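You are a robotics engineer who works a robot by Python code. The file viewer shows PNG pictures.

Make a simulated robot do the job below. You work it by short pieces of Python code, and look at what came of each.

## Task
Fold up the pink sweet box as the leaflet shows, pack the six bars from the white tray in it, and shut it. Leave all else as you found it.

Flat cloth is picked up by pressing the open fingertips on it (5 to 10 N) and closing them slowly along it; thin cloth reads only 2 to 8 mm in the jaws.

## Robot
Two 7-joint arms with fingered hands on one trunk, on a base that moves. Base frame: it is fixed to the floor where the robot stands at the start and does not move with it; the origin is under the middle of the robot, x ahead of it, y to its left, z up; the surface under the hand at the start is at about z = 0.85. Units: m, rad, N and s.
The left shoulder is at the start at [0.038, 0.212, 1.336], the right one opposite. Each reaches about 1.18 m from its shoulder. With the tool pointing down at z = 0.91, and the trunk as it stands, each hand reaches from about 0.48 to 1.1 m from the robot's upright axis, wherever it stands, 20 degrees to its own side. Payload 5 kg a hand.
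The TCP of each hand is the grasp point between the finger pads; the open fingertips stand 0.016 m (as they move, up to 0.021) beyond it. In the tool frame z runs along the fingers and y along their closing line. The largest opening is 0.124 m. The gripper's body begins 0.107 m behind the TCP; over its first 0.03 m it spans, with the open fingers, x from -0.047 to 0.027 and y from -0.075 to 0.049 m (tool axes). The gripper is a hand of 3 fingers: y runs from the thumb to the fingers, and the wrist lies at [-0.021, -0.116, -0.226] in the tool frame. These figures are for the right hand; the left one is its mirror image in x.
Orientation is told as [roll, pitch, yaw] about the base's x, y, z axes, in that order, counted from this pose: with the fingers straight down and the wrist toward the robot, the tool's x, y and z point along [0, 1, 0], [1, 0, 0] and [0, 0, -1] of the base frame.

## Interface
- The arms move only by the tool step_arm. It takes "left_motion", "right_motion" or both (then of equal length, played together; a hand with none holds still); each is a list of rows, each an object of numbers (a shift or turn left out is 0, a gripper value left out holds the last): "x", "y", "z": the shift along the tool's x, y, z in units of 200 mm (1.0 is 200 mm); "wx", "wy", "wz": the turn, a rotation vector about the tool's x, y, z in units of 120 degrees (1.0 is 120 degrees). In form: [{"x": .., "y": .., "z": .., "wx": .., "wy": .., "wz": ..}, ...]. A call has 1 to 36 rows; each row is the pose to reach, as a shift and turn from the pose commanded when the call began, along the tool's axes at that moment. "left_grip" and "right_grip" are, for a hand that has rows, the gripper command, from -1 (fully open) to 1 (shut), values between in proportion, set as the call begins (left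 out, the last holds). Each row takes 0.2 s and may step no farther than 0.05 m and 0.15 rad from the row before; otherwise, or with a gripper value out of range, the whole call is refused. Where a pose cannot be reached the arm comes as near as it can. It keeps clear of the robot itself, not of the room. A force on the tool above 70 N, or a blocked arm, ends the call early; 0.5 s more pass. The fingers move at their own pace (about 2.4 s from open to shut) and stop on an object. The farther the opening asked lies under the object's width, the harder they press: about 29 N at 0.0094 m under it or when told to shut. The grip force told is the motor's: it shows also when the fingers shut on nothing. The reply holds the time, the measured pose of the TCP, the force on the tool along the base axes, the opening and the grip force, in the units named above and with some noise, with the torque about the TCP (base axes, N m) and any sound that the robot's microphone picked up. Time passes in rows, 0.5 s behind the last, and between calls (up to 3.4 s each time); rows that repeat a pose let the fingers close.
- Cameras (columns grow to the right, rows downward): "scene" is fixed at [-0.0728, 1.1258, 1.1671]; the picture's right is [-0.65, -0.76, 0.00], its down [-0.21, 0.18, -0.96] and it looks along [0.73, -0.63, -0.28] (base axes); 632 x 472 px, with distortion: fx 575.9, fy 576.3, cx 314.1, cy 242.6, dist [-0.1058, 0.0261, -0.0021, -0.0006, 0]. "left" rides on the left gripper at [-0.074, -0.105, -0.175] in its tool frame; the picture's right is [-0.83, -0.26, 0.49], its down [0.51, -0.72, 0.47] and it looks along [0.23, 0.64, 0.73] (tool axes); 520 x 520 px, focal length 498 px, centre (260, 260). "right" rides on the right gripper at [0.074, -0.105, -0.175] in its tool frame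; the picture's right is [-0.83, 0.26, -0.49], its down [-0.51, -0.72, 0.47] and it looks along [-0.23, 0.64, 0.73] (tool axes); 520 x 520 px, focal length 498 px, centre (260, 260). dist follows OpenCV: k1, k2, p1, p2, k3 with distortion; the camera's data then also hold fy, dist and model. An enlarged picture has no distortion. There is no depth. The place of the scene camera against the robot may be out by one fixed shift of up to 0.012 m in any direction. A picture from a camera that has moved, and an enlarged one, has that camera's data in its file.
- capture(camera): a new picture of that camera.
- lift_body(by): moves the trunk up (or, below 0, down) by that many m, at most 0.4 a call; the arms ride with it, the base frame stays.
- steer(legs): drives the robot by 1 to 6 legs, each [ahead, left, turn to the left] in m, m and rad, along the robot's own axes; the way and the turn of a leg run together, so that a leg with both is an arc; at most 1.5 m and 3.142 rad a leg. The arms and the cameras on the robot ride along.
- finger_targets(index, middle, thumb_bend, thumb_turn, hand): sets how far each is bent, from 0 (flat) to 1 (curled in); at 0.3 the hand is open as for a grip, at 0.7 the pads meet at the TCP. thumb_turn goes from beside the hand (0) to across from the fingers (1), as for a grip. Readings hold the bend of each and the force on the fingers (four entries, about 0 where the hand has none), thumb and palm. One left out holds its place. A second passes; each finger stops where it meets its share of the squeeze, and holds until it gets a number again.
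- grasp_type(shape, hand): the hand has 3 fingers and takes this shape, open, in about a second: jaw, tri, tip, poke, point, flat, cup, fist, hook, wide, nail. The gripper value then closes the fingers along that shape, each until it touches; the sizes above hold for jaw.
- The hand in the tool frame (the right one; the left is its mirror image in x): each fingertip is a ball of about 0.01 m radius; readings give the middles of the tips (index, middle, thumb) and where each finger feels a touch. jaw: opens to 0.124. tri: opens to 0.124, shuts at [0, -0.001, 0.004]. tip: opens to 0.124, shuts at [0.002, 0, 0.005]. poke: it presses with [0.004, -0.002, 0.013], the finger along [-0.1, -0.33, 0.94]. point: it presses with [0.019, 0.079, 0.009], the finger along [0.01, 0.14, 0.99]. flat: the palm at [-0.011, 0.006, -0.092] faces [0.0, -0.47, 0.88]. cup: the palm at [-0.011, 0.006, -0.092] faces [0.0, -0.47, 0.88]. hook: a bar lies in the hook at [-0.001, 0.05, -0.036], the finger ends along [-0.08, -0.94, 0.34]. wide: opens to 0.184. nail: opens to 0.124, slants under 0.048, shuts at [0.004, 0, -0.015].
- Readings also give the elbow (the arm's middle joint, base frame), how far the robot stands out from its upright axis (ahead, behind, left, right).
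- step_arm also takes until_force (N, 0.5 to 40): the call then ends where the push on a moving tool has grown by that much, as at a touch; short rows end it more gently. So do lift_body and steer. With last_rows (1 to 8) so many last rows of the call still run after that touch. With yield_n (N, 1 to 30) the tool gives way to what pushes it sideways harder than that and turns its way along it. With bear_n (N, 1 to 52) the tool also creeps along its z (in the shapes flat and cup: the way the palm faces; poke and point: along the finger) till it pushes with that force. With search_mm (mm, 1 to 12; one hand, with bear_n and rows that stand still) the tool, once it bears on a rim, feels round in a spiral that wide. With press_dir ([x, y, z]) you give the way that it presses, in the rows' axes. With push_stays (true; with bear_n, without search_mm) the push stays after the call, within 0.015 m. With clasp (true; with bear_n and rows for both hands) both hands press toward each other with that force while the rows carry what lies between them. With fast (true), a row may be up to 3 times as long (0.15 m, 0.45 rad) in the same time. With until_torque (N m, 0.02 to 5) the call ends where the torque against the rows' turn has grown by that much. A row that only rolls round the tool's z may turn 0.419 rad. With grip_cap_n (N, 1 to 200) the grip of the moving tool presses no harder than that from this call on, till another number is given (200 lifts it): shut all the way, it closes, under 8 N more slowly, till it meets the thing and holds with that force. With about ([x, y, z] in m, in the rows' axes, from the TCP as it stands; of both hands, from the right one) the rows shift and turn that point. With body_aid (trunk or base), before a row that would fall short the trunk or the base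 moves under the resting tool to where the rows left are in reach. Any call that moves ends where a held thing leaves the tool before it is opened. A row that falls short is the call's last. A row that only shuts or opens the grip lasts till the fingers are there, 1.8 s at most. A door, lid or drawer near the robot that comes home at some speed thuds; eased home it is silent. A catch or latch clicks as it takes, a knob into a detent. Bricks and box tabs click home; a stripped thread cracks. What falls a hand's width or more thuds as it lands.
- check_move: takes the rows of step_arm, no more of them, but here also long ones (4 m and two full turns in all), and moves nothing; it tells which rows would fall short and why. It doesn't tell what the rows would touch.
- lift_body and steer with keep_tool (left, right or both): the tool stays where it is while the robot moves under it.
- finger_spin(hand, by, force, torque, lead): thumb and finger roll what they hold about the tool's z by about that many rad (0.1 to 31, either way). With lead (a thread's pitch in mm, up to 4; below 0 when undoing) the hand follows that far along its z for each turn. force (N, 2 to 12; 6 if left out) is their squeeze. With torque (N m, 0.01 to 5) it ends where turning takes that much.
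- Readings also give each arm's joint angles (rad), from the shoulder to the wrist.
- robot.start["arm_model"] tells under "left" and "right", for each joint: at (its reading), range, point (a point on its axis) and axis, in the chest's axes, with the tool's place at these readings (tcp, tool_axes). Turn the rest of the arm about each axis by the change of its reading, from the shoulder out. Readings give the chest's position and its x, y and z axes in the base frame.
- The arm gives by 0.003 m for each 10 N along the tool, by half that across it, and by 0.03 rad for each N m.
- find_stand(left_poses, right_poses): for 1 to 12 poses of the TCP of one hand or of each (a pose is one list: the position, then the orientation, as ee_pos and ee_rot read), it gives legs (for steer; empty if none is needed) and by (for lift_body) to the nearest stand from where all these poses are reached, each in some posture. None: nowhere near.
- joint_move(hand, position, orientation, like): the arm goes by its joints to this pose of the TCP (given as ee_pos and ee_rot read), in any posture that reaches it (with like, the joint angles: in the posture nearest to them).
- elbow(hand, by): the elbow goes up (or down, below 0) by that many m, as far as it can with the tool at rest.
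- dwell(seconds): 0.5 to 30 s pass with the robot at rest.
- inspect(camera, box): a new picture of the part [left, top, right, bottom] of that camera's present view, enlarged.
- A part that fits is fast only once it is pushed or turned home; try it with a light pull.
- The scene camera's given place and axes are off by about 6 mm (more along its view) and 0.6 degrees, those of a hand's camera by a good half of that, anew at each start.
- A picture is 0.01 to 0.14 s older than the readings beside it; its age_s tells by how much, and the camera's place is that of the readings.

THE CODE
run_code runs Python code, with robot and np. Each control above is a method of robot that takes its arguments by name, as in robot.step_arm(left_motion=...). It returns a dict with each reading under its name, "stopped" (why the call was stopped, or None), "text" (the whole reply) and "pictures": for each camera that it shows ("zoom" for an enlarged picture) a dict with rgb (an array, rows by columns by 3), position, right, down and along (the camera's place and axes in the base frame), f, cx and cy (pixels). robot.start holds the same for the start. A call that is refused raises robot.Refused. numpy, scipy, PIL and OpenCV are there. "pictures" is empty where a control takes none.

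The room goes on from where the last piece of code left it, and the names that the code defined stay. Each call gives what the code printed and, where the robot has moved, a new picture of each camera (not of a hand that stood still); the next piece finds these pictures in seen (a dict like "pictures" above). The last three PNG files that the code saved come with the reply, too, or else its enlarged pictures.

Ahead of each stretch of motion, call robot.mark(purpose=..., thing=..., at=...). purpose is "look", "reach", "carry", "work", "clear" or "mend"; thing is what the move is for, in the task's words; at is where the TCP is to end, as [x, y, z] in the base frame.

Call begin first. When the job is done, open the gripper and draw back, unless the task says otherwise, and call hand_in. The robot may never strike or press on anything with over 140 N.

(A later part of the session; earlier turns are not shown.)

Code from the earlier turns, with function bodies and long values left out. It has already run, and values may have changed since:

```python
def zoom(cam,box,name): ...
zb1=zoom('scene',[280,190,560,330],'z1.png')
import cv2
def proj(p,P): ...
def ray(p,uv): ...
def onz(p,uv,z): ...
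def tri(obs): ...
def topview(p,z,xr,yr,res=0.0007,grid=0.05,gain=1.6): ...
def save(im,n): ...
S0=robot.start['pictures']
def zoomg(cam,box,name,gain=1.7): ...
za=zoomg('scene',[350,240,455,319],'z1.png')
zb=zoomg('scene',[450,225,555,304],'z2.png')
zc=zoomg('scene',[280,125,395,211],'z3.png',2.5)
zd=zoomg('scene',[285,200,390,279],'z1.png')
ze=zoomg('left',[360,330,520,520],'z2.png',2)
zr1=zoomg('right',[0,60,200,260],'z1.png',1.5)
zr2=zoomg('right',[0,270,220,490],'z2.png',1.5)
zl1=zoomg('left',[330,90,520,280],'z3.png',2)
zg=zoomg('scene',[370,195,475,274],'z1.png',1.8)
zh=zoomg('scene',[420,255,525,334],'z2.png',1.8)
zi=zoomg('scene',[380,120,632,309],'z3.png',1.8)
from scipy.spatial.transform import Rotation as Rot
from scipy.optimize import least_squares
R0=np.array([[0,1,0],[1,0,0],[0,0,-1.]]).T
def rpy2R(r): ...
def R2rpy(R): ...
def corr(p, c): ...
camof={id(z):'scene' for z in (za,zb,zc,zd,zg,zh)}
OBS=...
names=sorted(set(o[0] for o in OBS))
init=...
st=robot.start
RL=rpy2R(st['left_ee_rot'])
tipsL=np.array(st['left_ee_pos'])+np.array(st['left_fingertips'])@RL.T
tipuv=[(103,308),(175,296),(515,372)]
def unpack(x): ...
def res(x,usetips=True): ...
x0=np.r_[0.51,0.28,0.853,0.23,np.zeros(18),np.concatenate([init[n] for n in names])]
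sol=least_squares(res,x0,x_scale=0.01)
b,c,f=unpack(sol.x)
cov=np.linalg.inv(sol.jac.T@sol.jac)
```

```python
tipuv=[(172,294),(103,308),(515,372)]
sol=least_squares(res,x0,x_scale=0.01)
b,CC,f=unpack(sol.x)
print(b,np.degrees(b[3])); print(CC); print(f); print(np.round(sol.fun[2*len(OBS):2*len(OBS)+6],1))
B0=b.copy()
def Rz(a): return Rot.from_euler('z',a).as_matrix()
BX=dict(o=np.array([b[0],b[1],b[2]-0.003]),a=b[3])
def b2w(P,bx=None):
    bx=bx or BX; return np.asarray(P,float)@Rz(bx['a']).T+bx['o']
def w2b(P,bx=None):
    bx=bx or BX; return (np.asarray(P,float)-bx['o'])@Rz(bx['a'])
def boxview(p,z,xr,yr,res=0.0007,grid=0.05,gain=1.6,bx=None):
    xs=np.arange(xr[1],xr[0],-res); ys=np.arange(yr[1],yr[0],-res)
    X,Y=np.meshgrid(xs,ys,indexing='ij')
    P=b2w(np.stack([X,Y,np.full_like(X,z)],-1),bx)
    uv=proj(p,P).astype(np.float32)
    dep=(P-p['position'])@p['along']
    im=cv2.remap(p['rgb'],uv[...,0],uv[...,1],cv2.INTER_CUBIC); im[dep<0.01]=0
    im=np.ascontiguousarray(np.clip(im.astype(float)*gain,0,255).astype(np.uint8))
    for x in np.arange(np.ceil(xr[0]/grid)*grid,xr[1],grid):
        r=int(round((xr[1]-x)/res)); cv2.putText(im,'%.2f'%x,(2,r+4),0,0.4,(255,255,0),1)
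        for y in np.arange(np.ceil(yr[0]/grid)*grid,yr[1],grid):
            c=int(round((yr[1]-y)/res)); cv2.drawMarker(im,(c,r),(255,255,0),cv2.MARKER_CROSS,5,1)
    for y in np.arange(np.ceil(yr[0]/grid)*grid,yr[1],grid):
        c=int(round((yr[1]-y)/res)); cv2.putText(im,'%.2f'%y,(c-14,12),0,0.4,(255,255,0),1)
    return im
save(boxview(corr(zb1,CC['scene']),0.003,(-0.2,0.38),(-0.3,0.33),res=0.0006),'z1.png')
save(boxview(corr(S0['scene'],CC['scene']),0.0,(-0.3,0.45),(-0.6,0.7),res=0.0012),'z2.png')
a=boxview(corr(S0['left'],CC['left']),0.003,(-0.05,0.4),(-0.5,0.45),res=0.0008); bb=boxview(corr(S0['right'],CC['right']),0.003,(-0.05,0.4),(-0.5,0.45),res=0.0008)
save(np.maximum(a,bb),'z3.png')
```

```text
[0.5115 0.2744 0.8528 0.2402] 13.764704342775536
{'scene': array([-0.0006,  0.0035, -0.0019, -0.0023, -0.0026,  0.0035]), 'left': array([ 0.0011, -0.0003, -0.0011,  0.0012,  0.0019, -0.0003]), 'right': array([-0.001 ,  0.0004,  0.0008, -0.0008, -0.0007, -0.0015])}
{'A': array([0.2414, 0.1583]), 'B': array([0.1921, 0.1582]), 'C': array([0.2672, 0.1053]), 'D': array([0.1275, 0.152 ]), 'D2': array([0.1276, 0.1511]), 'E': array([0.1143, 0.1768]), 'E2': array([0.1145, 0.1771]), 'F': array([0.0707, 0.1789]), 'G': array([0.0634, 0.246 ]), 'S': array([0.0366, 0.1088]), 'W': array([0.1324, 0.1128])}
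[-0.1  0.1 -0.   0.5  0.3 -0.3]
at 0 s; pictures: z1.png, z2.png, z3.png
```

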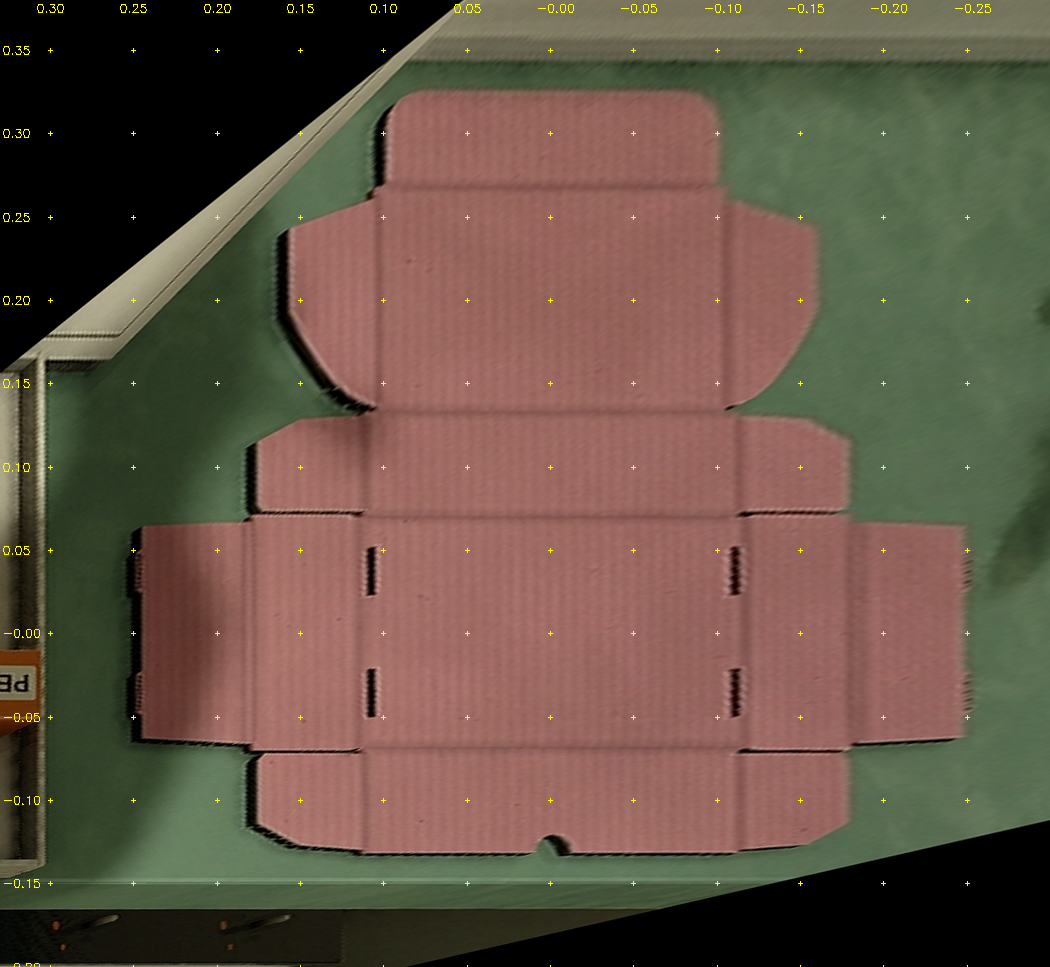

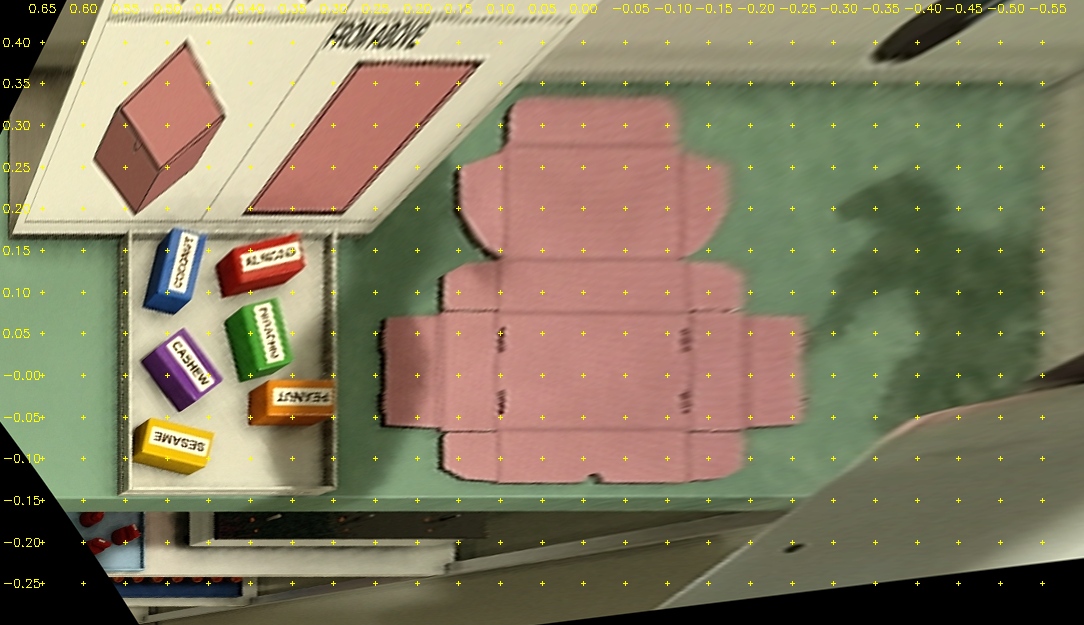

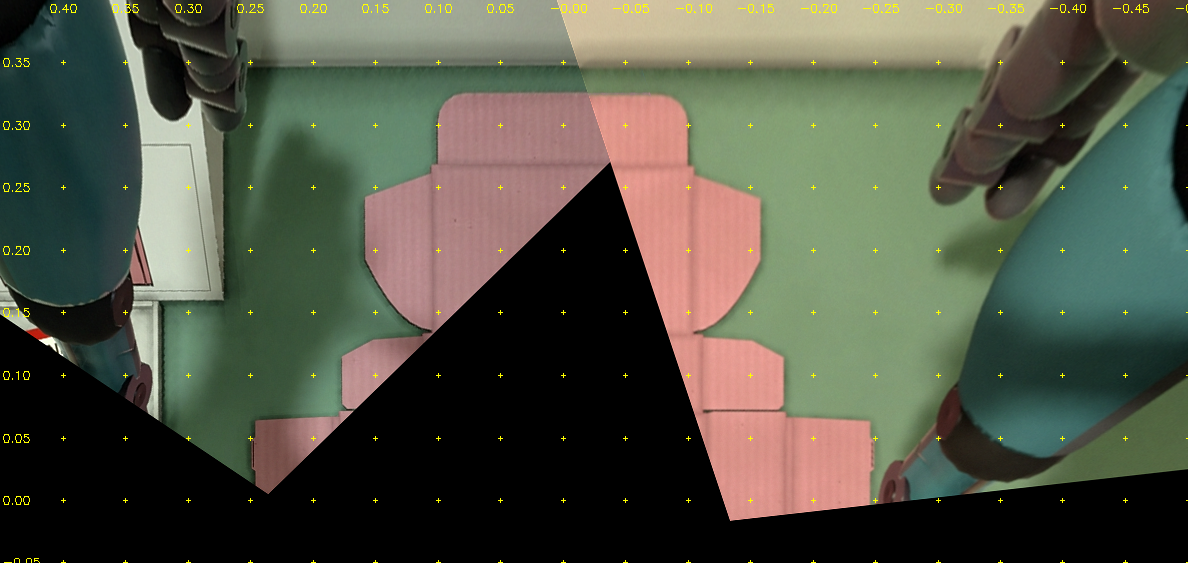

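```python
AM=robot.start['arm_model']
def fk(hand,q,full=False):
    m=AM[hand]; T=np.eye(4); pts=[]; axs=[]
    for i in range(7):
        a=np.array(m['axis'][i]); a/=np.linalg.norm(a); p=np.array(m['point'][i])
        pts.append(T[:3,:3]@p+T[:3,3]); axs.append(T[:3,:3]@a)
        R=Rot.from_rotvec(a*(q[i]-m['at'][i])).as_matrix()
        Ti=np.eye(4); Ti[:3,:3]=R; Ti[:3,3]=p-R@p; T=T@Ti
    P=T[:3,:3]@np.array(m['tcp'])+T[:3,3]; R=T[:3,:3]@np.array(m['tool_axes']).T
    return (P,R,np.array(pts),np.array(axs)) if full else (P,R)
def chest(r): return np.array(r['chest position']),np.array(r['chest axes']).T
def ik(hand,P,R,ch,q0,w=0.02,it=60):
    cp,cR=ch; Pc=cR.T@(P-cp); Rc=cR.T@R
    rg=np.array(AM[hand]['range']); q=np.array(q0,float); mid=rg.mean(1); half=(rg[:,1]-rg[:,0])/2
    for k in range(it):
        p,r,pts,axs=fk(hand,q,True)
        e=np.r_[Pc-p,0.3*Rot.from_matrix(Rc@r.T).as_rotvec()]
        J=np.vstack([np.cross(axs,p-pts).T,0.3*axs.T])
        g=-((q-mid)/half)**5*0.15
        free=np.ones(7)
        for _ in range(2):
            Jf=J*free; Ji=Jf.T@np.linalg.inv(Jf@Jf.T+1e-4*np.eye(6))
            dq=Ji@e+(np.diag(free)-Ji@Jf)@g*(k<it-10)
            hit=((q+dq<rg[:,0]+0.005)|(q+dq>rg[:,1]-0.005))&((q<rg[:,0]+0.006)|(q>rg[:,1]-0.006))
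            if not hit.any(): break
            free[hit]=0
        n=np.abs(dq).max(); dq*=min(1,0.3/max(n,1e-9))
        q=np.clip(q+dq,rg[:,0]+0.005,rg[:,1]-0.005)
    p,r,pts,axs=fk(hand,q,True)
    err=np.linalg.norm(Pc-p),np.linalg.norm(Rot.from_matrix(Rc@r.T).as_rotvec())
    marg=np.minimum(q-rg[:,0],rg[:,1]-q)
    return q,err,marg.min(),pts@cR.T+cp
ch0=chest(st)
for h in('left','right'):
    p,r=fk(h,st[h+'_joint angles']); print(ch0[1]@p+ch0[0],st[h+'_ee_pos'])
def Rb(roll=0,pitch=0,yaw=0,bx=None):
    # orientation in the box frame, degrees: first yaw about z, then roll about box X, then pitch about box Y
    bx=bx or BX
    return Rz(bx['a'])@Rot.from_euler('zxy',[yaw,roll,pitch],degrees=True).as_matrix()@R0
def chest_at(X,Y,h,dz=0):
    o=b2w([X,Y,0]); o[2]=0; R=Rz(BX['a']+h)
    return o+R@np.array([0.0179,0.003,1.342+dz]),R@ch0[1]
poses={'right':[((0,-0.23,0.0),(0,0,90)),((0,-0.1,0.04),(0,0,90)),((-0.11,-0.05,0),(0,0,0)),((0.22,-0.14,0),(0,0,90)),((0.06,-0.12,0.06),(45,0,60)),((0,0,0.02),(0,0,0)),((0.1,0,0.2),(0,-45,0))],
'left':[((0,0.23,0.0),(0,0,-90)),((0,0.1,0.04),(0,0,-90)),((0,0.08,0.02),(0,0,-30)),((-0.09,0.48,0.01),(0,0,0)),((0.12,0.48,0.01),(0,0,-90)),((0,-0.04,0.02),(0,0,0))]}
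print(w2b([0,0,0]))
for stand in[(-0.562,-0.145,-0.24),(-0.6,0,0),(-0.68,0,0),(-0.75,0,0),(-0.68,0.08,0)]:
    print(stand)
    for h in poses:
        for P,o in poses[h]:
            q,e,m,pts=ik(h,b2w(P),Rb(*o),chest_at(*stand),st[h+'_joint angles'])
            print('  ',h,P,o,'err %.3f %.3f marg %.2f'%(e[0],e[1],m),np.round(q,2),'elbow',np.round(w2b(pts[3]),2))
```

```text
2  0.07]
   right (0, 0, 0.02) (0, 0, 0) err 0.000 0.000 marg 0.34 [ 0.77 -0.03 -1.11  1.83 -0.07 -1.67  0.89] elbow [-0.33 -0.37  0.07]
   right (0.1, 0, 0.2) (0, -45, 0) err 0.000 0.000 marg 0.38 [ 0.81 -0.02 -1.14  1.92 -0.68 -1.29  0.96] elbow [-0.32 -0.38  0.08]
   left (0, 0.23, 0.0) (0, 0, -90) err 0.000 0.000 marg 0.72 [-0.01  1.1   0.13  1.79  1.72 -1.29 -1.31] elbow [-0.4   0.48  0.27]
   left (0, 0.1, 0.04) (0, 0, -90) err 0.000 0.000 marg 0.54 [ 0.24  1.1  -0.13  1.98  1.61 -1.23 -1.  ] elbow [-0.35  0.46  0.27]
   left (0, 0.08, 0.02) (0, 0, -30) err 0.000 0.000 marg 0.27 [ 0.01  0.79  0.09  2.24  0.73 -1.2   0.14] elbow [-0.45  0.4   0.15]
   left (-0.09, 0.48, 0.01) (0, 0, 0) err 0.000 0.000 marg 0.57 [-0.31  0.52  0.95  1.94  0.98 -1.22 -0.28] elbow [-0.61  0.36  0.14]
   left (0.12, 0.48, 0.01) (0, 0, -90) err 0.000 0.000 marg 0.40 [ 0.65  1.16 -0.28  0.91  1.82 -1.61 -1.86] elbow [-0.27  0.45  0.31]
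   left (0, -0.04, 0.02) (0, 0, 0) err 0.000 0.000 marg 0.20 [ 0.26  0.53 -0.28  2.31  0.1  -1.59  0.74] elbow [-0.4   0.28  0.07]
(-0.6, 0, 0)
   right (0, -0.23, 0.0) (0, 0, 90) err 0.000 0.000 marg 0.70 [ 0.81  0.85 -0.68  1.72  1.53 -1.31 -1.07] elbow [-0.37 -0.55  0.21]
   right (0, -0.1, 0.04) (0, 0, 90) err 0.000 0.000 marg 0.70 [ 0.95  0.72 -0.82  1.81  1.42 -1.3  -0.81] elbow [-0.31 -0.5   0.21]
   right (-0.11, -0.05, 0) (0, 0, 0) err 0.000 0.000 marg 0.23 [ 0.34  0.35 -0.61  2.29 -0.09 -1.62  0.68] elbow [-0.51 -0.35  0.03]
   right (0.22, -0.14, 0) (0, 0, 90) err 0.000 0.000 marg 0.62 [ 1.22  0.41 -0.81  0.97  1.46 -1.39 -1.29] elbow [-0.19 -0.37  0.24]
   right (0.06, -0.12, 0.06) (45, 0, 60) err 0.000 0.000 marg 0.87 [ 0.55  0.47 -0.19  1.6   1.77 -1.14 -0.88] elbow [-0.41 -0.42  0.08]
   right (0, 0, 0.02) (0, 0, 0) err 0.000 0.000 marg 0.38 [ 0.62  0.28 -0.69  2.05  0.01 -1.63  0.74] elbow [-0.38 -0.32  0.06]
   right (0.1, 0, 0.2) (0, -45, 0) err 0.000 0.000 marg 0.38 [ 0.64  0.3  -0.71  2.14 -0.54 -1.16  0.85] elbow [-0.38 -0.33  0.06]
   left (0, 0.23, 0.0) (0, 0, -90) err 0.000 0.000 marg 0.70 [ 0.82  0.84 -0.69  1.73  1.52 -1.31 -1.06] elbow [-0.37  0.56  0.21]
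   left (0, 0.1, 0.04) (0, 0, -90) err 0.000 0.000 marg 0.70 [ 0.96  0.71 -0.84  1.81  1.42 -1.29 -0.8 ] elbow [-0.31  0.51  0.21]
   left (0, 0.08, 0.02) (0, 0, -30) err 0.000 0.000 marg 0.45 [ 0.65  0.58 -0.64  2.06  0.53 -1.32  0.31] elbow [-0.39  0.46  0.11]
   left (-0.09, 0.48, 0.01) (0, 0, 0) err 0.000 0.000 marg 0.42 [-0.04  0.75  0.29  2.1   0.71 -1.19  0.17] elbow [-0.64  0.55  0.15]
   left (0.12, 0.48, 0.01) (0, 0, -90) err 0.000 0.000 marg 0.47 [ 1.1   0.84 -0.72  1.02  1.69 -1.54 -1.62] elbow [-0.3   0.56  0.28]
   left (0, -0.04, 0.02) (0, 0, 0) err 0.000 0.000 marg 0.35 [ 0.65  0.21 -0.75  2.   -0.04 -1.65  0.77] elbow [-0.37  0.29  0.06]
(-0.68, 0, 0)
   right (0, -0.23, 0.0) (0, 0, 90) err 0.000 0.000 marg 0.65 [ 0.97  0.74 -0.75  1.49  1.54 -1.35 -1.16] elbow [-0.39 -0.51  0.22]
   right (0, -0.1, 0.04) (0, 0, 90) err 0.000 0.000 marg 0.68 [ 1.06  0.62 -0.85  1.58  1.46 -1.33 -0.92] elbow [-0.34 -0.47  0.22]
   right (-0.11, -0.05, 0) (0, 0, 0) err 0.000 0.000 marg 0.39 [ 0.51  0.36 -0.63  2.13  0.02 -1.58  0.71] elbow [-0.51 -0.36  0.05]
   right (0.22, -0.14, 0) (0, 0, 90) err 0.000 0.000 marg 0.12 [ 1.5   0.1  -0.63  0.16  1.29 -1.4  -1.71] elbow [-0.18 -0.23  0.35]
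   right (0.06, -0.12, 0.06) (45, 0, 60) err 0.000 0.000 marg 0.81 [ 0.73  0.4  -0.22  1.35  1.75 -1.2  -0.95] elbow [-0.42 -0.39  0.1 ]
   right (0, 0, 0.02) (0, 0, 0) err 0.000 0.000 marg 0.46 [ 0.76  0.28 -0.71  1.86  0.1  -1.55  0.74] elbow [-0.4  -0.32  0.09]
   right (0.1, 0, 0.2) (0, -45, 0) err 0.000 0.000 marg 0.56 [ 0.76  0.28 -0.7   1.95 -0.47 -1.08  0.88] elbow [-0.41 -0.32  0.09]
   left (0, 0.23, 0.0) (0, 0, -90) err 0.000 0.000 marg 0.66 [ 0.98  0.74 -0.76  1.49  1.54 -1.35 -1.15] elbow [-0.39  0.52  0.22]
   left (0, 0.1, 0.04) (0, 0, -90) err 0.000 0.000 marg 0.69 [ 1.08  0.62 -0.87  1.58  1.46 -1.31 -0.91] elbow [-0.34  0.47  0.22]
   left (0, 0.08, 0.02) (0, 0, -30) err 0.000 0.000 marg 0.65 [ 0.78  0.52 -0.66  1.87  0.59 -1.27  0.24] elbow [-0.41  0.43  0.13]
   left (-0.09, 0.48, 0.01) (0, 0, 0) err 0.000 0.000 marg 0.57 [ 0.19  0.8   0.1   1.94  0.71 -1.18  0.21] elbow [-0.64  0.56  0.15]
   left (0.12, 0.48, 0.01) (0, 0, -90) err 0.000 0.000 marg 0.39 [ 1.33  0.61 -0.71  0.52  1.53 -1.62 -1.82] elbow [-0.28  0.47  0.31]
   left (0, -0.04, 0.02) (0, 0, 0) err 0.000 0.000 marg 0.44 [ 0.82  0.24 -0.8   1.81  0.08 -1.56  0.82] elbow [-0.38  0.3   0.09]
(-0.75, 0, 0)
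   right (0, -0.23, 0.0) (0, 0, 90) err 0.000 0.000 marg 0.61 [ 1.1   0.63 -0.78  1.24  1.54 -1.39 -1.26] elbow [-0.4  -0.47  0.23]
   right (0, -0.1, 0.04) (0, 0, 90) err 0.000 0.000 marg 0.65 [ 1.16  0.52 -0.86  1.34  1.47 -1.36 -1.04] elbow [-0.37 -0.42  0.23]
   right (-0.11, -0.05, 0) (0, 0, 0) err 0.000 0.000 marg 0.48 [ 0.63  0.35 -0.64  1.97  0.09 -1.52  0.71] elbow [-0.53 -0.35  0.07]
   right (0.22, -0.14, 0) (0, 0, 90) err 0.069 0.049 marg 0.30 [ 1.45  0.13 -0.59  0.34  1.2  -1.43 -1.61] elbow [-0.26 -0.25  0.32]
   right (0.06, -0.12, 0.06) (45, 0, 60) err 0.000 0.000 marg 0.74 [ 0.9   0.34 -0.23  1.09  1.74 -1.25 -1.04] elbow [-0.42 -0.36  0.14]
   right (0, 0, 0.02) (0, 0, 0) err 0.000 0.000 marg 0.54 [ 0.87  0.25 -0.72  1.67  0.15 -1.46  0.72] elbow [-0.43 -0.31  0.11]
   right (0.1, 0, 0.2) (0, -45, 0) err 0.000 0.000 marg 0.66 [ 0.86  0.26 -0.7   1.78 -0.44 -1.    0.9 ] elbow [-0.43 -0.31  0.11]
   left (0, 0.23, 0.0) (0, 0, -90) err 0.000 0.000 marg 0.62 [ 1.1   0.63 -0.8   1.24  1.54 -1.38 -1.25] elbow [-0.4   0.48  0.23]
   left (0, 0.1, 0.04) (0, 0, -90) err 0.000 0.000 marg 0.67 [ 1.17  0.52 -0.88  1.34  1.48 -1.34 -1.03] elbow [-0.37  0.43  0.23]
   left (0, 0.08, 0.02) (0, 0, -30) err 0.000 0.000 marg 0.78 [ 0.89  0.46 -0.68  1.67  0.64 -1.23  0.16] elbow [-0.44  0.41  0.14]
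   left (-0.09, 0.48, 0.01) (0, 0, 0) err 0.000 0.000 marg 0.73 [ 0.4   0.79 -0.04  1.78  0.7  -1.17  0.19] elbow [-0.64  0.55  0.16]
   left (0.12, 0.48, 0.01) (0, 0, -90) err 0.046 0.036 marg 0.01 [ 1.56  0.41 -0.54  0.04  1.21 -1.61 -2.05] elbow [-0.28  0.39  0.39]
   left (0, -0.04, 0.02) (0, 0, 0) err 0.000 0.000 marg 0.54 [ 0.94  0.22 -0.82  1.63  0.16 -1.47  0.81] elbow [-0.41  0.29  0.13]
(-0.68, 0.08, 0)
   right (0, -0.23, 0.0) (0, 0, 90) err 0.000 0.000 marg 0.61 [ 0.95  0.81 -0.7   1.42  1.61 -1.4  -1.29] elbow [-0.41 -0.46  0.23]
   right (0, -0.1, 0.04) (0, 0, 90) err 0.000 0.000 marg 0.65 [ 1.03  0.72 -0.79  1.56  1.53 -1.36 -1.04] elbow [-0.37 -0.42  0.23]
   right (-0.11, -0.05, 0) (0, 0, 0) err 0.000 0.000 marg 0.35 [ 0.46  0.51 -0.53  2.17  0.15 -1.5   0.69] elbow [-0.54 -0.35  0.07]
   right (0.22, -0.14, 0) (0, 0, 90) err 0.008 0.005 marg 0.07 [ 1.52  0.17 -0.62  0.11  1.3  -1.44 -1.8 ] elbow [-0.18 -0.19  0.36]
   right (0.06, -0.12, 0.06) (45, 0, 60) err 0.000 0.000 marg 0.70 [ 0.74  0.46 -0.14  1.27  1.81 -1.3  -1.01] elbow [-0.42 -0.34  0.12]
   right (0, 0, 0.02) (0, 0, 0) err 0.000 0.000 marg 0.50 [ 0.71  0.39 -0.61  1.91  0.18 -1.51  0.68] elbow [-0.43 -0.29  0.09]
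   right (0.1, 0, 0.2) (0, -45, 0) err 0.000 0.000 marg 0.50 [ 0.69  0.38 -0.57  2.01 -0.37 -1.    0.81] elbow [-0.44 -0.29  0.08]
   left (0, 0.23, 0.0) (0, 0, -90) err 0.000 0.000 marg 0.69 [ 1.    0.65 -0.81  1.52  1.47 -1.31 -1.03] elbow [-0.36  0.57  0.21]
   left (0, 0.1, 0.04) (0, 0, -90) err 0.000 0.000 marg 0.72 [ 1.11  0.51 -0.93  1.56  1.39 -1.29 -0.82] elbow [-0.31  0.5   0.21]
   left (0, 0.08, 0.02) (0, 0, -30) err 0.000 0.000 marg 0.69 [ 0.85  0.42 -0.78  1.83  0.51 -1.3   0.34] elbow [-0.38  0.47  0.12]
   left (-0.09, 0.48, 0.01) (0, 0, 0) err 0.000 0.000 marg 0.48 [ 0.24  0.77 -0.03  2.04  0.58 -1.24  0.36] elbow [-0.62  0.63  0.14]
   left (0.12, 0.48, 0.01) (0, 0, -90) err 0.000 0.000 marg 0.47 [ 1.25  0.63 -0.76  0.79  1.59 -1.54 -1.62] elbow [-0.3   0.56  0.28]
   left (0, -0.04, 0.02) (0, 0, 0) err 0.000 0.000 marg 0.43 [ 0.89  0.13 -0.9   1.71  0.05 -1.58  0.91] elbow [-0.35  0.33  0.11]
at 0 s; pictures: none, as the robot has not moved
```

```python
zt=BX['o'][2]
pr=corr(S0['right'],CC['right']); ps=corr(S0['scene'],CC['scene'])
print('right edge',w2b(onz(pr,(466,420),zt)),w2b(onz(pr,(486,515),zt)))
pi=corr(zi,CC['scene'])
print('corner',w2b(onz(pi,(95,176),zt)),w2b(onz(pi,(390,208),zt)),w2b(onz(pi,(492,296),zt)))
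# leaflet right edge
o,d=ray(ps,(226,108)); 
for Y in(0.27,): 
    ob=w2b(o); db=Rz(BX['a']).T@d; print('leaflet top',ob+db*(Y-ob[1])/db[1])
print('leaflet foot',w2b(onz(ps,(302,277),zt)))
zj=zoomg('scene',[180,280,310,377],'z1.png',1.6)
zk=zoomg('scene',[275,295,425,407],'z2.png',1.6)
zm=zoomg('scene',[480,150,632,472],'z3.png',2)
```

```text
right edge [ 0.1241 -0.5469  0.    ] [ 0.0349 -0.5517  0.    ]
corner [ 0.3405 -0.5414  0.    ] [ 0.0004 -0.5531  0.    ] [-0.1626 -0.2436  0.    ]
leaflet top [0.3114 0.27   0.2657]
leaflet foot [0.1654 0.2615 0.    ]
at 0 s; pictures: z1.png, z2.png, z3.png
```

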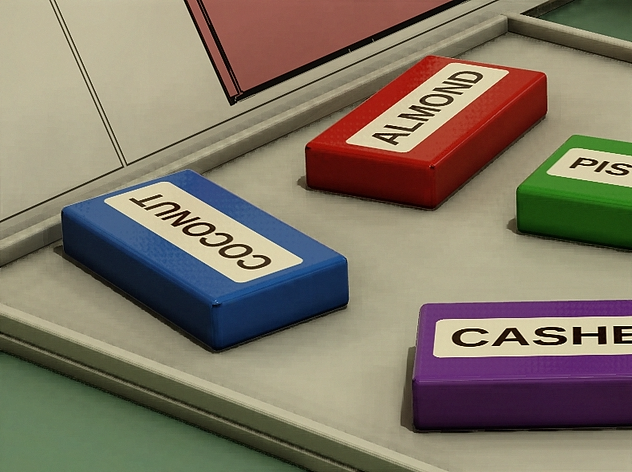

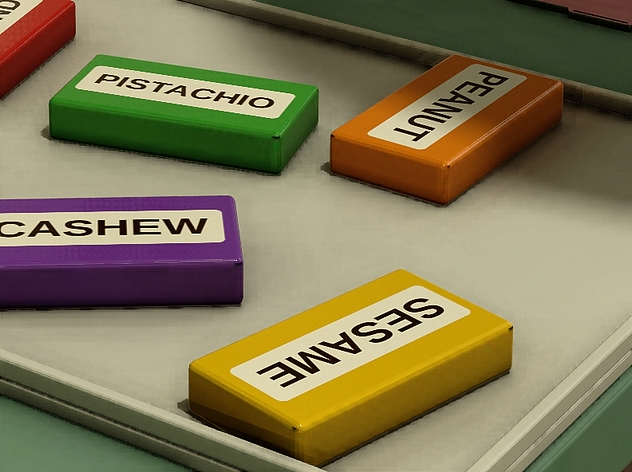

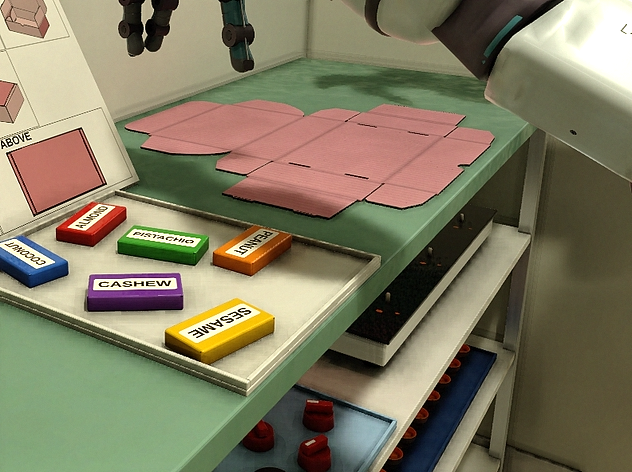

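```python
pj=corr(zj,CC['scene']); pk=corr(zk,CC['scene'])
BO={'coconut':[(pj,(61,208),1),(pj,(189,169),1),(pj,(347,257),1),(pj,(213,303),1),(pj,(63,256),0),(pj,(216,352),0),(pj,(348,306),0)],
'almond':[(pj,(305,145),1),(pj,(427,55),1),(pj,(547,72),1),(pj,(434,165),1),(pj,(307,188),0),(pj,(435,209),0),(pj,(547,116),0)],
'pistachio':[(pk,(49,99),1),(pk,(101,53),1),(pk,(319,87),1),(pk,(277,135),1),(pk,(50,139),0),(pk,(278,174),0),(pk,(319,126),0)],
'peanut':[(pk,(330,132),1),(pk,(450,53),1),(pk,(563,81),1),(pk,(446,164),1),(pk,(331,173),0),(pk,(446,205),0),(pk,(563,121),0)],
'sesame':[(pk,(188,362),1),(pk,(401,267),1),(pk,(513,325),1),(pk,(297,428),1),(pk,(189,408),0),(pk,(512,371),0)],
'cashew':[(pj,(414,380),1),(pj,(421,303),1),(pk,(234,195),1),(pk,(243,262),1),(pj,(414,431),0),(pk,(243,304),0)]}
BAR={}
for z0 in(0.003,0.006):
  for n,ob in BO.items():
    best=None
    for h in np.arange(0.010,0.025,0.0002):
        T=np.array([w2b(onz(p,uv,zt+z0+h))[:2] for p,uv,t in ob if t]); Bm=np.array([w2b(onz(p,uv,zt+z0))[:2] for p,uv,t in ob if not t])
        e=sum(np.linalg.norm(T-q,axis=1).min()**2 for q in Bm)
        if best is None or e<best[0]: best=(e,h,T)
    e,h,T=best
    e1=(T[1]-T[0]+T[2]-T[3])/2; e2=(T[3]-T[0]+T[2]-T[1])/2
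    if np.linalg.norm(e1)<np.linalg.norm(e2): e1,e2=e2,e1
    a1=np.degrees(np.arctan2(e1[1],e1[0]))%180; a2=(np.degrees(np.arctan2(e2[1],e2[0]))+90)%180
    print(z0,n,T.mean(0),'L %.4f W %.4f H %.4f'%(np.linalg.norm(e1),np.linalg.norm(e2),h),'long axis %.1f %.1f'%(a1,a2))
    if z0==0.003: BAR[n]=(T.mean(0),a1)
```

```text
0.003 coconut [0.1073 0.5074] L 0.0741 W 0.0391 H 0.0134 long axis 166.5 166.3
0.003 almond [0.1137 0.4083] L 0.0744 W 0.0393 H 0.0134 long axis 103.2 104.3
0.003 pistachio [0.0276 0.4097] L 0.0743 W 0.0390 H 0.0132 long axis 13.8 13.1
0.003 peanut [-0.0445  0.3718] L 0.0741 W 0.0396 H 0.0134 long axis 89.9 90.6
0.003 sesame [-0.0948  0.5112] L 0.0746 W 0.0397 H 0.0128 long axis 75.9 75.0
0.003 cashew [-0.0064  0.4978] L 0.0752 W 0.0399 H 0.0126 long axis 37.0 37.6
0.006 coconut [0.1026 0.512 ] L 0.0734 W 0.0387 H 0.0134 long axis 166.5 166.3
0.006 almond [0.1092 0.4136] L 0.0737 W 0.0390 H 0.0132 long axis 103.2 104.3
0.006 pistachio [0.0239 0.4149] L 0.0736 W 0.0386 H 0.0130 long axis 13.8 13.1
0.006 peanut [-0.0475  0.3774] L 0.0734 W 0.0392 H 0.0132 long axis 89.9 90.6
0.006 sesame [-0.0975  0.5158] L 0.0739 W 0.0393 H 0.0128 long axis 75.9 75.0
0.006 cashew [-0.01    0.5026] L 0.0744 W 0.0395 H 0.0126 long axis 37.0 37.6
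at 0 s; pictures: none, as the robot has not moved
```

```python
from scipy.spatial.transform import Slerp
LAST={'r':robot.start}
CMD={}
def meas(h,r=None):
    r=r or LAST['r']; return np.array(r[h+'_ee_pos']),rpy2R(r[h+'_ee_rot'])
def sync(h=None):
    for k in([h] if h else['left','right']): CMD[k]=meas(k)
sync()
def tips(h,r=None):
    r=r or LAST['r']; P,R=meas(h,r); return w2b(P+np.array(r[h+'_fingertips'])@R.T)
def ori(R):
    e=Rot.from_matrix(Rz(-BX['a'])@R@R0.T).as_euler('zxy',degrees=True); return np.round([e[1],e[2],e[0]],1)
def rep(r,hands=('left','right')):
    LAST['r']=r
    print('t',r['clock'],'stopped:',r['stopped'],'|',[l for l in r['text'].split('\n') if 'sound' in l.lower() or 'click' in l.lower() or 'short' in l.lower() or 'heard' in l.lower()])
    for h in hands:
        P,R=meas(h,r)
        print(' ',h,'P',w2b(P),'rpy',ori(R),'F',np.round(Rz(-BX['a'])@np.array(r[h+'_force']),1),'open',r[h+'_opening'],'gf',r[h+'_gripper_force'],'ff',r[h+'_finger forces'],'elbow',np.round(w2b(r[h+'_elbow']),2))
tgt=b2w([-0.59,0.08,0]); x,y,hd=st['robot x, y, heading']; th=BX['a']-hd
d=Rz(-(hd+th/2))@np.array([tgt[0]-x,tgt[1]-y,0])/np.sinc(th/2/np.pi)
print(tgt,d,th)
robot.mark(purpose='reach',thing='pink sweet box',at=list(b2w([-0.11,-0.07,0.01])))
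r=robot.steer(legs=[[float(d[0]),float(d[1]),float(th)]],keep_tool='both')
print(r['text']); rep(r)
print(w2b([*r['robot x, y, heading'][:2],0]))
```

```text
[-0.0806  0.2117  0.8498] [-0.0549  0.2231  0.    ] 0.23823941134499527
clock: 5.4
left_ee_pos: [0.531, 0.5593, 1.0141]
left_ee_rot: [-0.001, 0.005, -0.002]
left_force: [0.3, -0.4, -0.1]
left_wrist_torque: [-0.02, -0.01, -0.02]
left_opening: 0.1234
left_gripper_force: 0.0
left_shape: jaw
left_bend: [0.3, 0.3, 0.3, 0.97]
left_finger forces: [0.0, 0.0, 0.0, 0.0, 0.0, 0.0]
left_fingertips: [[-0.0088, 0.0714, 0.0033], [0.0162, 0.0716, 0.0053], [-0.0002, -0.072, 0.0024]]
left_joint angles: [0.778, 0.518, -0.321, 2.051, 0.567, -1.649, 0.321]
left_elbow: [0.0768, 0.7024, 0.9785]
right_ee_pos: [0.5953, 0.0803, 1.0324]
right_ee_rot: [0.002, -0.002, 0.001]
right_force: [-0.3, 0.1, 0.5]
right_wrist_torque: [-0.01, 0.01, -0.05]
right_opening: 0.1236
right_gripper_force: 0.0
right_shape: jaw
right_bend: [0.3, 0.3, 0.3, 0.97]
right_finger forces: [0.1, 0.0, 0.0, 0.0, 0.1, 0.1]
right_fingertips: [[0.0092, 0.0709, 0.0043], [-0.0157, 0.0721, 0.0051], [-0.0004, -0.0722, 0.0025]]
right_joint angles: [0.642, 0.396, -0.07, 2.203, 0.236, -1.895, 0.443]
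right_elbow: [0.2325, -0.1175, 0.9339]
trunk travel left (down, up): [-0.52, 0.044]
robot x, y, heading: [-0.0798, 0.2135, 0.236]
stands out: [0.775, 0.26, 0.528, 0.476]
chest position: [-0.0626, 0.2171, 1.3414]
chest axes: [[0.9339, 0.2235, -0.2792], [-0.2328, 0.9725, 0.0], [0.2715, 0.065, 0.9602]]
t 5.4 stopped: None | []
  left P [0.0868 0.2721 0.1643] rpy [  0.    0.3 -13.9] F [ 0.2 -0.5 -0.1] open 0.1234 gf 0.0 ff [0.0, 0.0, 0.0, 0.0, 0.0, 0.0] elbow [-0.32  0.52  0.13]
  right P [ 0.0352 -0.2085  0.1826] rpy [  0.1  -0.1 -13.7] F [-0.3  0.2  0.5] open 0.1236 gf 0.0 ff [0.1, 0.0, 0.0, 0.0, 0.1, 0.1] elbow [-0.36 -0.31  0.08]
[-0.5888  0.0815 -0.8498]
at 5 s; pictures: scene, right, left
```

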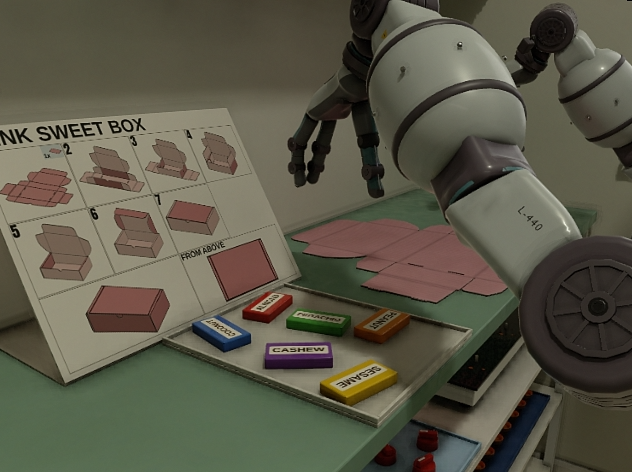

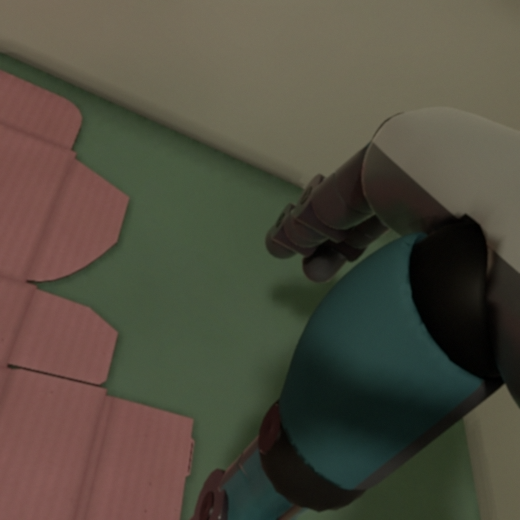

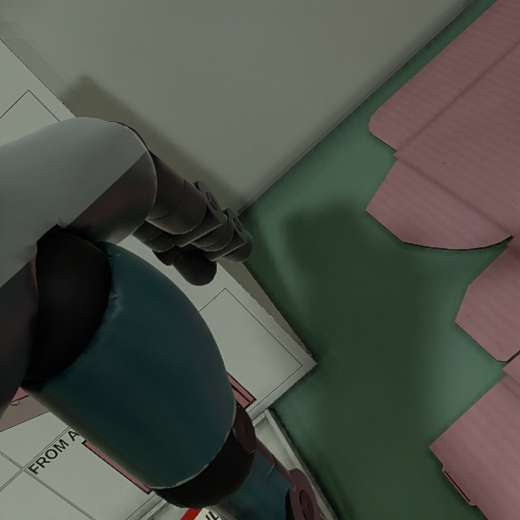

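```python
from scipy.interpolate import PchipInterpolator, CubicSpline
def g_of(w): return float(np.clip(1-2*w/0.124,-1,1))
def torows(h,poses):
    P0,Rc=CMD[h]; rows=[]
    for P,R in poses:
        d=Rc.T@(P-P0)/0.2; w=Rot.from_matrix(Rc.T@R).as_rotvec()/np.radians(120)
        rows.append(dict(x=float(d[0]),y=float(d[1]),z=float(d[2]),wx=float(w[0]),wy=float(w[1]),wz=float(w[2])))
    return rows
def curve(h,wps,v=0.035,w=0.12,start=None):
    # wps: (P_box, R_world or rpy tuple); returns f(s), s in 0..1, and the rows needed
    P0,Rc=start or CMD[h]
    Ps=[P0]+[b2w(p) for p,_ in wps]; Rs=[Rc]
    for _,o in wps: Rs.append(Rs[-1] if o is None else (Rb(*o) if np.shape(o)==(3,) else o))
    seg=[max(np.linalg.norm(Ps[i+1]-Ps[i])/v,Rot.from_matrix(Rs[i].T@Rs[i+1]).magnitude()/w,1e-3) for i in range(len(Ps)-1)]
    t=np.r_[0,np.cumsum(seg)]; T=t[-1]
    fp=PchipInterpolator(t/T,w2b(np.array(Ps))); sl=Slerp(t/T,Rot.from_matrix(np.array(Rs)))
    return (lambda s:(b2w(fp(s)),sl(float(np.clip(s,0,1))).as_matrix())),T
def ease(n,k=0.35):
    u=np.arange(1,n+1)/n; return (1-k)*u+k*(3*u**2-2*u**3)
def plan(left=None,right=None,v=0.035,w=0.115,n=None,k=0.35):
    cv={h:curve(h,x,v,w) for h,x in(('left',left),('right',right)) if x}
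    n=n or int(np.ceil(max(c[1] for c in cv.values())))
    while True:
        out={h:[c[0](s) for s in ease(n,k)] for h,c in cv.items()}
        ok=True
        for h,ps in out.items():
            pp=[CMD[h]]+ps
            for a,b_ in zip(pp[:-1],pp[1:]):
                if np.linalg.norm(a[0]-b_[0])>0.049 or Rot.from_matrix(a[1].T@b_[1]).magnitude()>0.147: ok=False
        if ok: return out
        n+=1
def chk(pl):
    r=robot.check_move(**{h+'_motion':torows(h,ps) for h,ps in pl.items()}); print('CHECK',r['text'][:600]); return r
def run(pl,lg=None,rg=None,hold=0,resync=False,**kw):
    a={}
    for h,ps in pl.items(): a[h+'_motion']=torows(h,list(ps)+[ps[-1]]*hold)
    if lg is not None: a['left_grip']=g_of(lg)
    if rg is not None: a['right_grip']=g_of(rg)
    r=robot.step_arm(**a,**kw); LAST['r']=r
    for h,ps in pl.items():
        if r['stopped'] or resync or 'bear_n' in kw: sync(h)
        else: CMD[h]=ps[-1]
    rep(r,list(pl.keys()))
    ex=[l for l in r['text'].split('\n') if not l.startswith(('left_','right_','clock','trunk','robot x','stands','chest'))]
    if ex: print('  ',ex)
    return r
# ---- box model
def mir(poly,sx=1,sy=1): return [(x*sx,y*sy) for x,y in poly]
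EAR=[(0.0725,0.1125),(0.0725,0.173),(0.076,0.177),(0.1145,0.177),(0.1275,0.152),(0.130,0.1125)]
DUST=[(0.135,0.104),(0.140,0.119),(0.15,0.132),(0.17,0.148),(0.192,0.158),(0.2414,0.158),(0.260,0.104)]
PAN={'base':(None,None,None,[(-.069,-.116),(-.069,.116),(.069,.116),(.069,-.116)]),
'front':('base',(-.069,0),(0,1,0),[(-.069,-.1128),(-.1325,-.1128),(-.1325,.1128),(-.069,.1128)]),
'back':('base',(.069,0),(0,-1,0),[(.069,-.1128),(.1325,-.1128),(.1325,.1128),(.069,.1128)]),
'lid':('back',(.1325,0),(0,-1,0),[(.1325,-.105),(.267,-.105),(.267,.105),(.1325,.105)]),
'tuck':('lid',(.267,0),(0,-1,0),[(.267,-.1),(.308,-.1),(.321,-.095),(.326,-.082),(.326,.082),(.321,.095),(.308,.1),(.267,.1)])}
for s,n in((1,'L'),(-1,'R')):
    PAN['fe'+n]=('front',(0,.1125*s),(s,0,0),mir(EAR,-1,s)); PAN['be'+n]=('back',(0,.1125*s),(s,0,0),mir(EAR,1,s))
    PAN['side'+n]=('base',(0,.116*s),(s,0,0),mir([(-.0707,.116),(-.0707,.179),(.0707,.179),(.0707,.116)],1,s))
    PAN['strip'+n]=('side'+n,(0,.179*s),(s,0,0),mir([(-.066,.179),(-.066,.186),(.066,.186),(.066,.179)],1,s))
    PAN['inner'+n]=('strip'+n,(0,.186*s),(s,0,0),mir([(-.066,.186),(-.0634,.246),(.0634,.246),(.066,.186)],1,s))
    PAN['dust'+n]=('lid',(0,.104*s),(s,0,0),mir(DUST,1,s))
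ANG={k:0.0 for k in PAN}
def panT(k,A):
    par,p,ax,_=PAN[k]
    if par is None: return np.eye(3),np.zeros(3)
    Rp,tp=panT(par,A); R=Rot.from_rotvec(np.array(ax,float)*np.radians(A.get(k,0))).as_matrix(); p=np.array([p[0],p[1],0.0015])
    return Rp@R,Rp@(p-R@p)+tp
def panP(k,xy,A,z=0.0015):
    R,t=panT(k,A); xy=np.atleast_2d(xy); return np.c_[xy,np.full(len(xy),z)]@R.T+t
def cam(p,name): return corr(p,CC[name])
def overlay(p,name,A=None,gain=1.7,bx=None,scale=1,z=0.003,only=None):
    A=A or ANG; q=cam(p,name); im=np.clip(p['rgb'].astype(float)*gain,0,255).astype(np.uint8)
    im=np.ascontiguousarray(cv2.resize(im,None,fx=scale,fy=scale,interpolation=cv2.INTER_CUBIC))
    for k in(only or PAN):
        W=b2w(panP(k,PAN[k][3],A,z),bx)
        for a,b_ in zip(W,np.roll(W,-1,0)):
            L=np.linspace(a,b_,12); L=L[(L-q['position'])@q['along']>0.03]
            if len(L)>1:
                uv=(proj(q,L)+0.5)*scale-0.5
                if np.abs(uv).max()<1e4: cv2.polylines(im,[np.round(uv*16).astype(np.int32)],False,(0,255,255),1,cv2.LINE_AA,4)
    return im
save(np.hstack([overlay(seen['left'],'left'),overlay(seen['right'],'right')]),'z1.png')
sync()
pl=plan(left=[((0.0,0.07,0.035),(0,0,-80))],right=[((-0.115,-0.065,0.035),(0,0,0))])
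print(len(pl['left'])); chk(pl)
robot.mark(purpose='reach',thing='pink sweet box, floor and front wall',at=list(b2w([-0.115,-0.065,0.035])))
r=robot.grasp_type(shape='nail',hand='right'); r=robot.grasp_type(shape='nail',hand='left'); LAST['r']=r
print(r['right_fingertips'],r['right_bend'],r['right_opening'],meas('right')[0]-CMD['right'][0])
r=run(pl,lg=0.06,rg=0.044)
for h in('left','right'): print(h,r[h+'_fingertips'],r[h+'_bend'],tips(h))
```

```text
11
CHECK every row is in reach
left fingertips at the last pose, as now bent (base frame): [[0.516, 0.274, 0.881], [0.539, 0.284, 0.88], [0.467, 0.408, 0.883]]
right fingertips at the last pose, as now bent (base frame): [[0.482, 0.21, 0.881], [0.489, 0.186, 0.88], [0.345, 0.167, 0.883]]
[[0.0005, 0.0715, 0.0034], [-0.0123, -0.0043, -0.056], [-0.0004, -0.0722, 0.0025]] [0.31, 0.93, 0.3, 0.97] 0.116 [ 0.0001  0.0003 -0.0002]
t 10.1 stopped: None | []
  left P [0.0011 0.0699 0.037 ] rpy [  0.1  -0.3 -80.1] F [0.9 0.2 0.1] open 0.0601 gf 0.0 ff [0.0, 0.0, 0.1, 0.0, 0.1, 0.0] elbow [-0.31  0.47  0.11]
  right P [-0.1132 -0.0648  0.0362] rpy [ 0.  -0.1  0.1] F [-1.3 -0.5  0.2] open 0.0435 gf 0.0 ff [0.0, 0.0, 0.0, 0.0, 0.0, 0.1] elbow [-0.55 -0.28  0.03]
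   ["left joints allow a turn about the tool's z of: [2.967, -2.094]", "right joints allow a turn about the tool's z of: [1.571, -4.538]"]
left [[-0.0013, 0.0383, -0.0035], [0.012, -0.0039, -0.057], [-0.0003, -0.0409, -0.0062]] [0.54, 0.93, 0.43, 1.0] [[ 0.0064  0.032   0.0405]
 [ 0.012   0.0757  0.0941]
 [-0.0062  0.1102  0.0432]]
right [[0.0034, 0.0323, -0.0152], [-0.0139, -0.0043, -0.0579], [0.0026, -0.0324, -0.0156]] [0.66, 0.93, 0.47, 1.0] [[-0.081  -0.0614  0.0515]
 [-0.1176 -0.0787  0.0941]
 [-0.1457 -0.0623  0.0517]]
at 10 s; pictures: scene, right, left, z1.png
```

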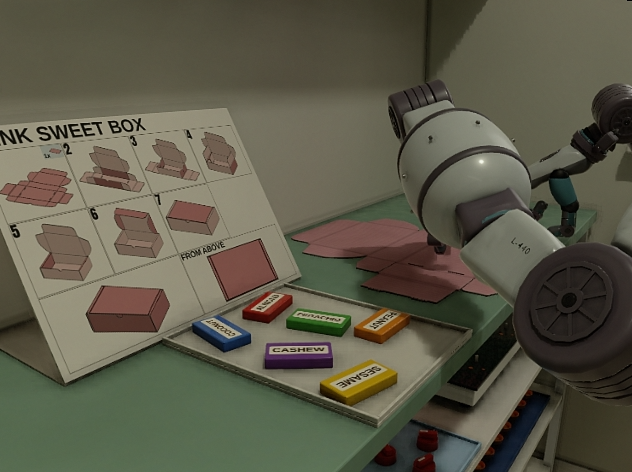

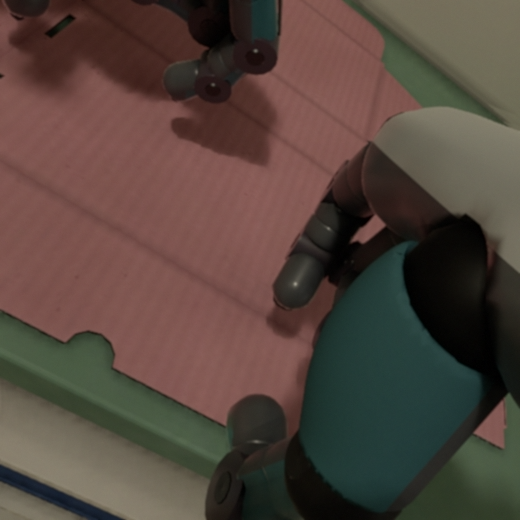

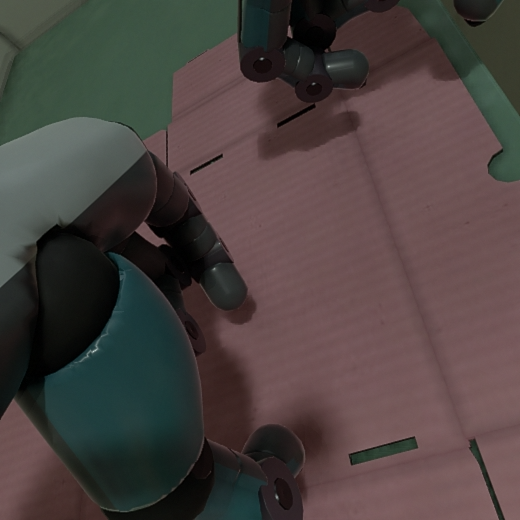

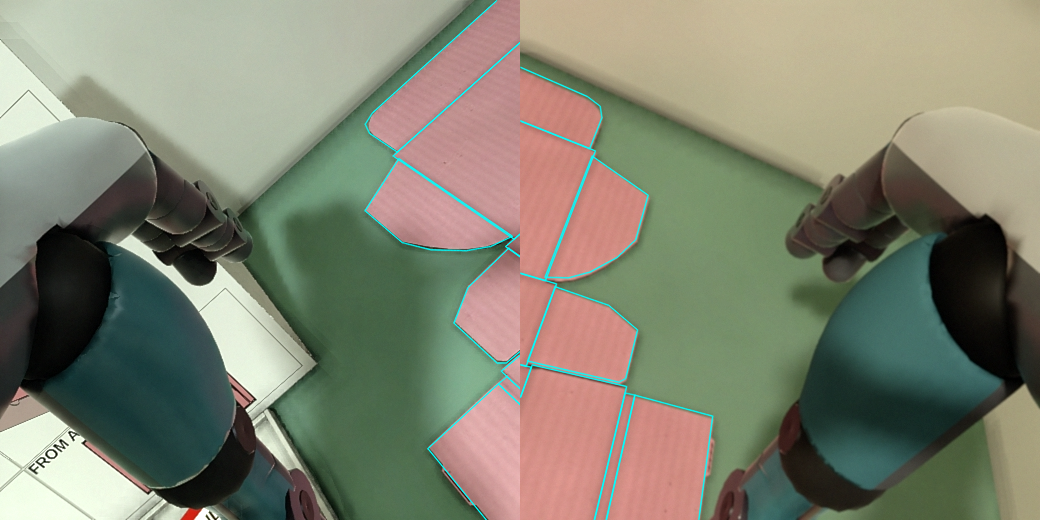

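```python
save(np.hstack([overlay(seen['left'],'left'),overlay(seen['right'],'right')]),'z1.png')
n1=zoomg('scene',[520,170,610,250],'z2.png',2.6)
n2=zoomg('left',[230,0,390,160],'z3.png',2.6)
print(proj(cam(n1,'scene'),b2w(tips('right'))),proj(cam(n2,'left'),b2w(tips('right'))))
print(n1['f'],n2['f'],np.linalg.norm(b2w(tips('right'))-n1['position'],axis=1),np.linalg.norm(b2w(tips('right'))-n2['position'],axis=1))
```

```text
[[ 16.0753 336.7328]
 [166.7796 208.1733]
 [233.2061 365.8821]] [[ 377.6786  216.1679]
 [ 483.0087 -230.8092]
 [ 792.1574  -19.2104]]
3304.0 1618.0 [1.0985 1.0965 1.0844] [0.2742 0.2682 0.28  ]
at 10 s; pictures: z1.png, z2.png, z3.png
```

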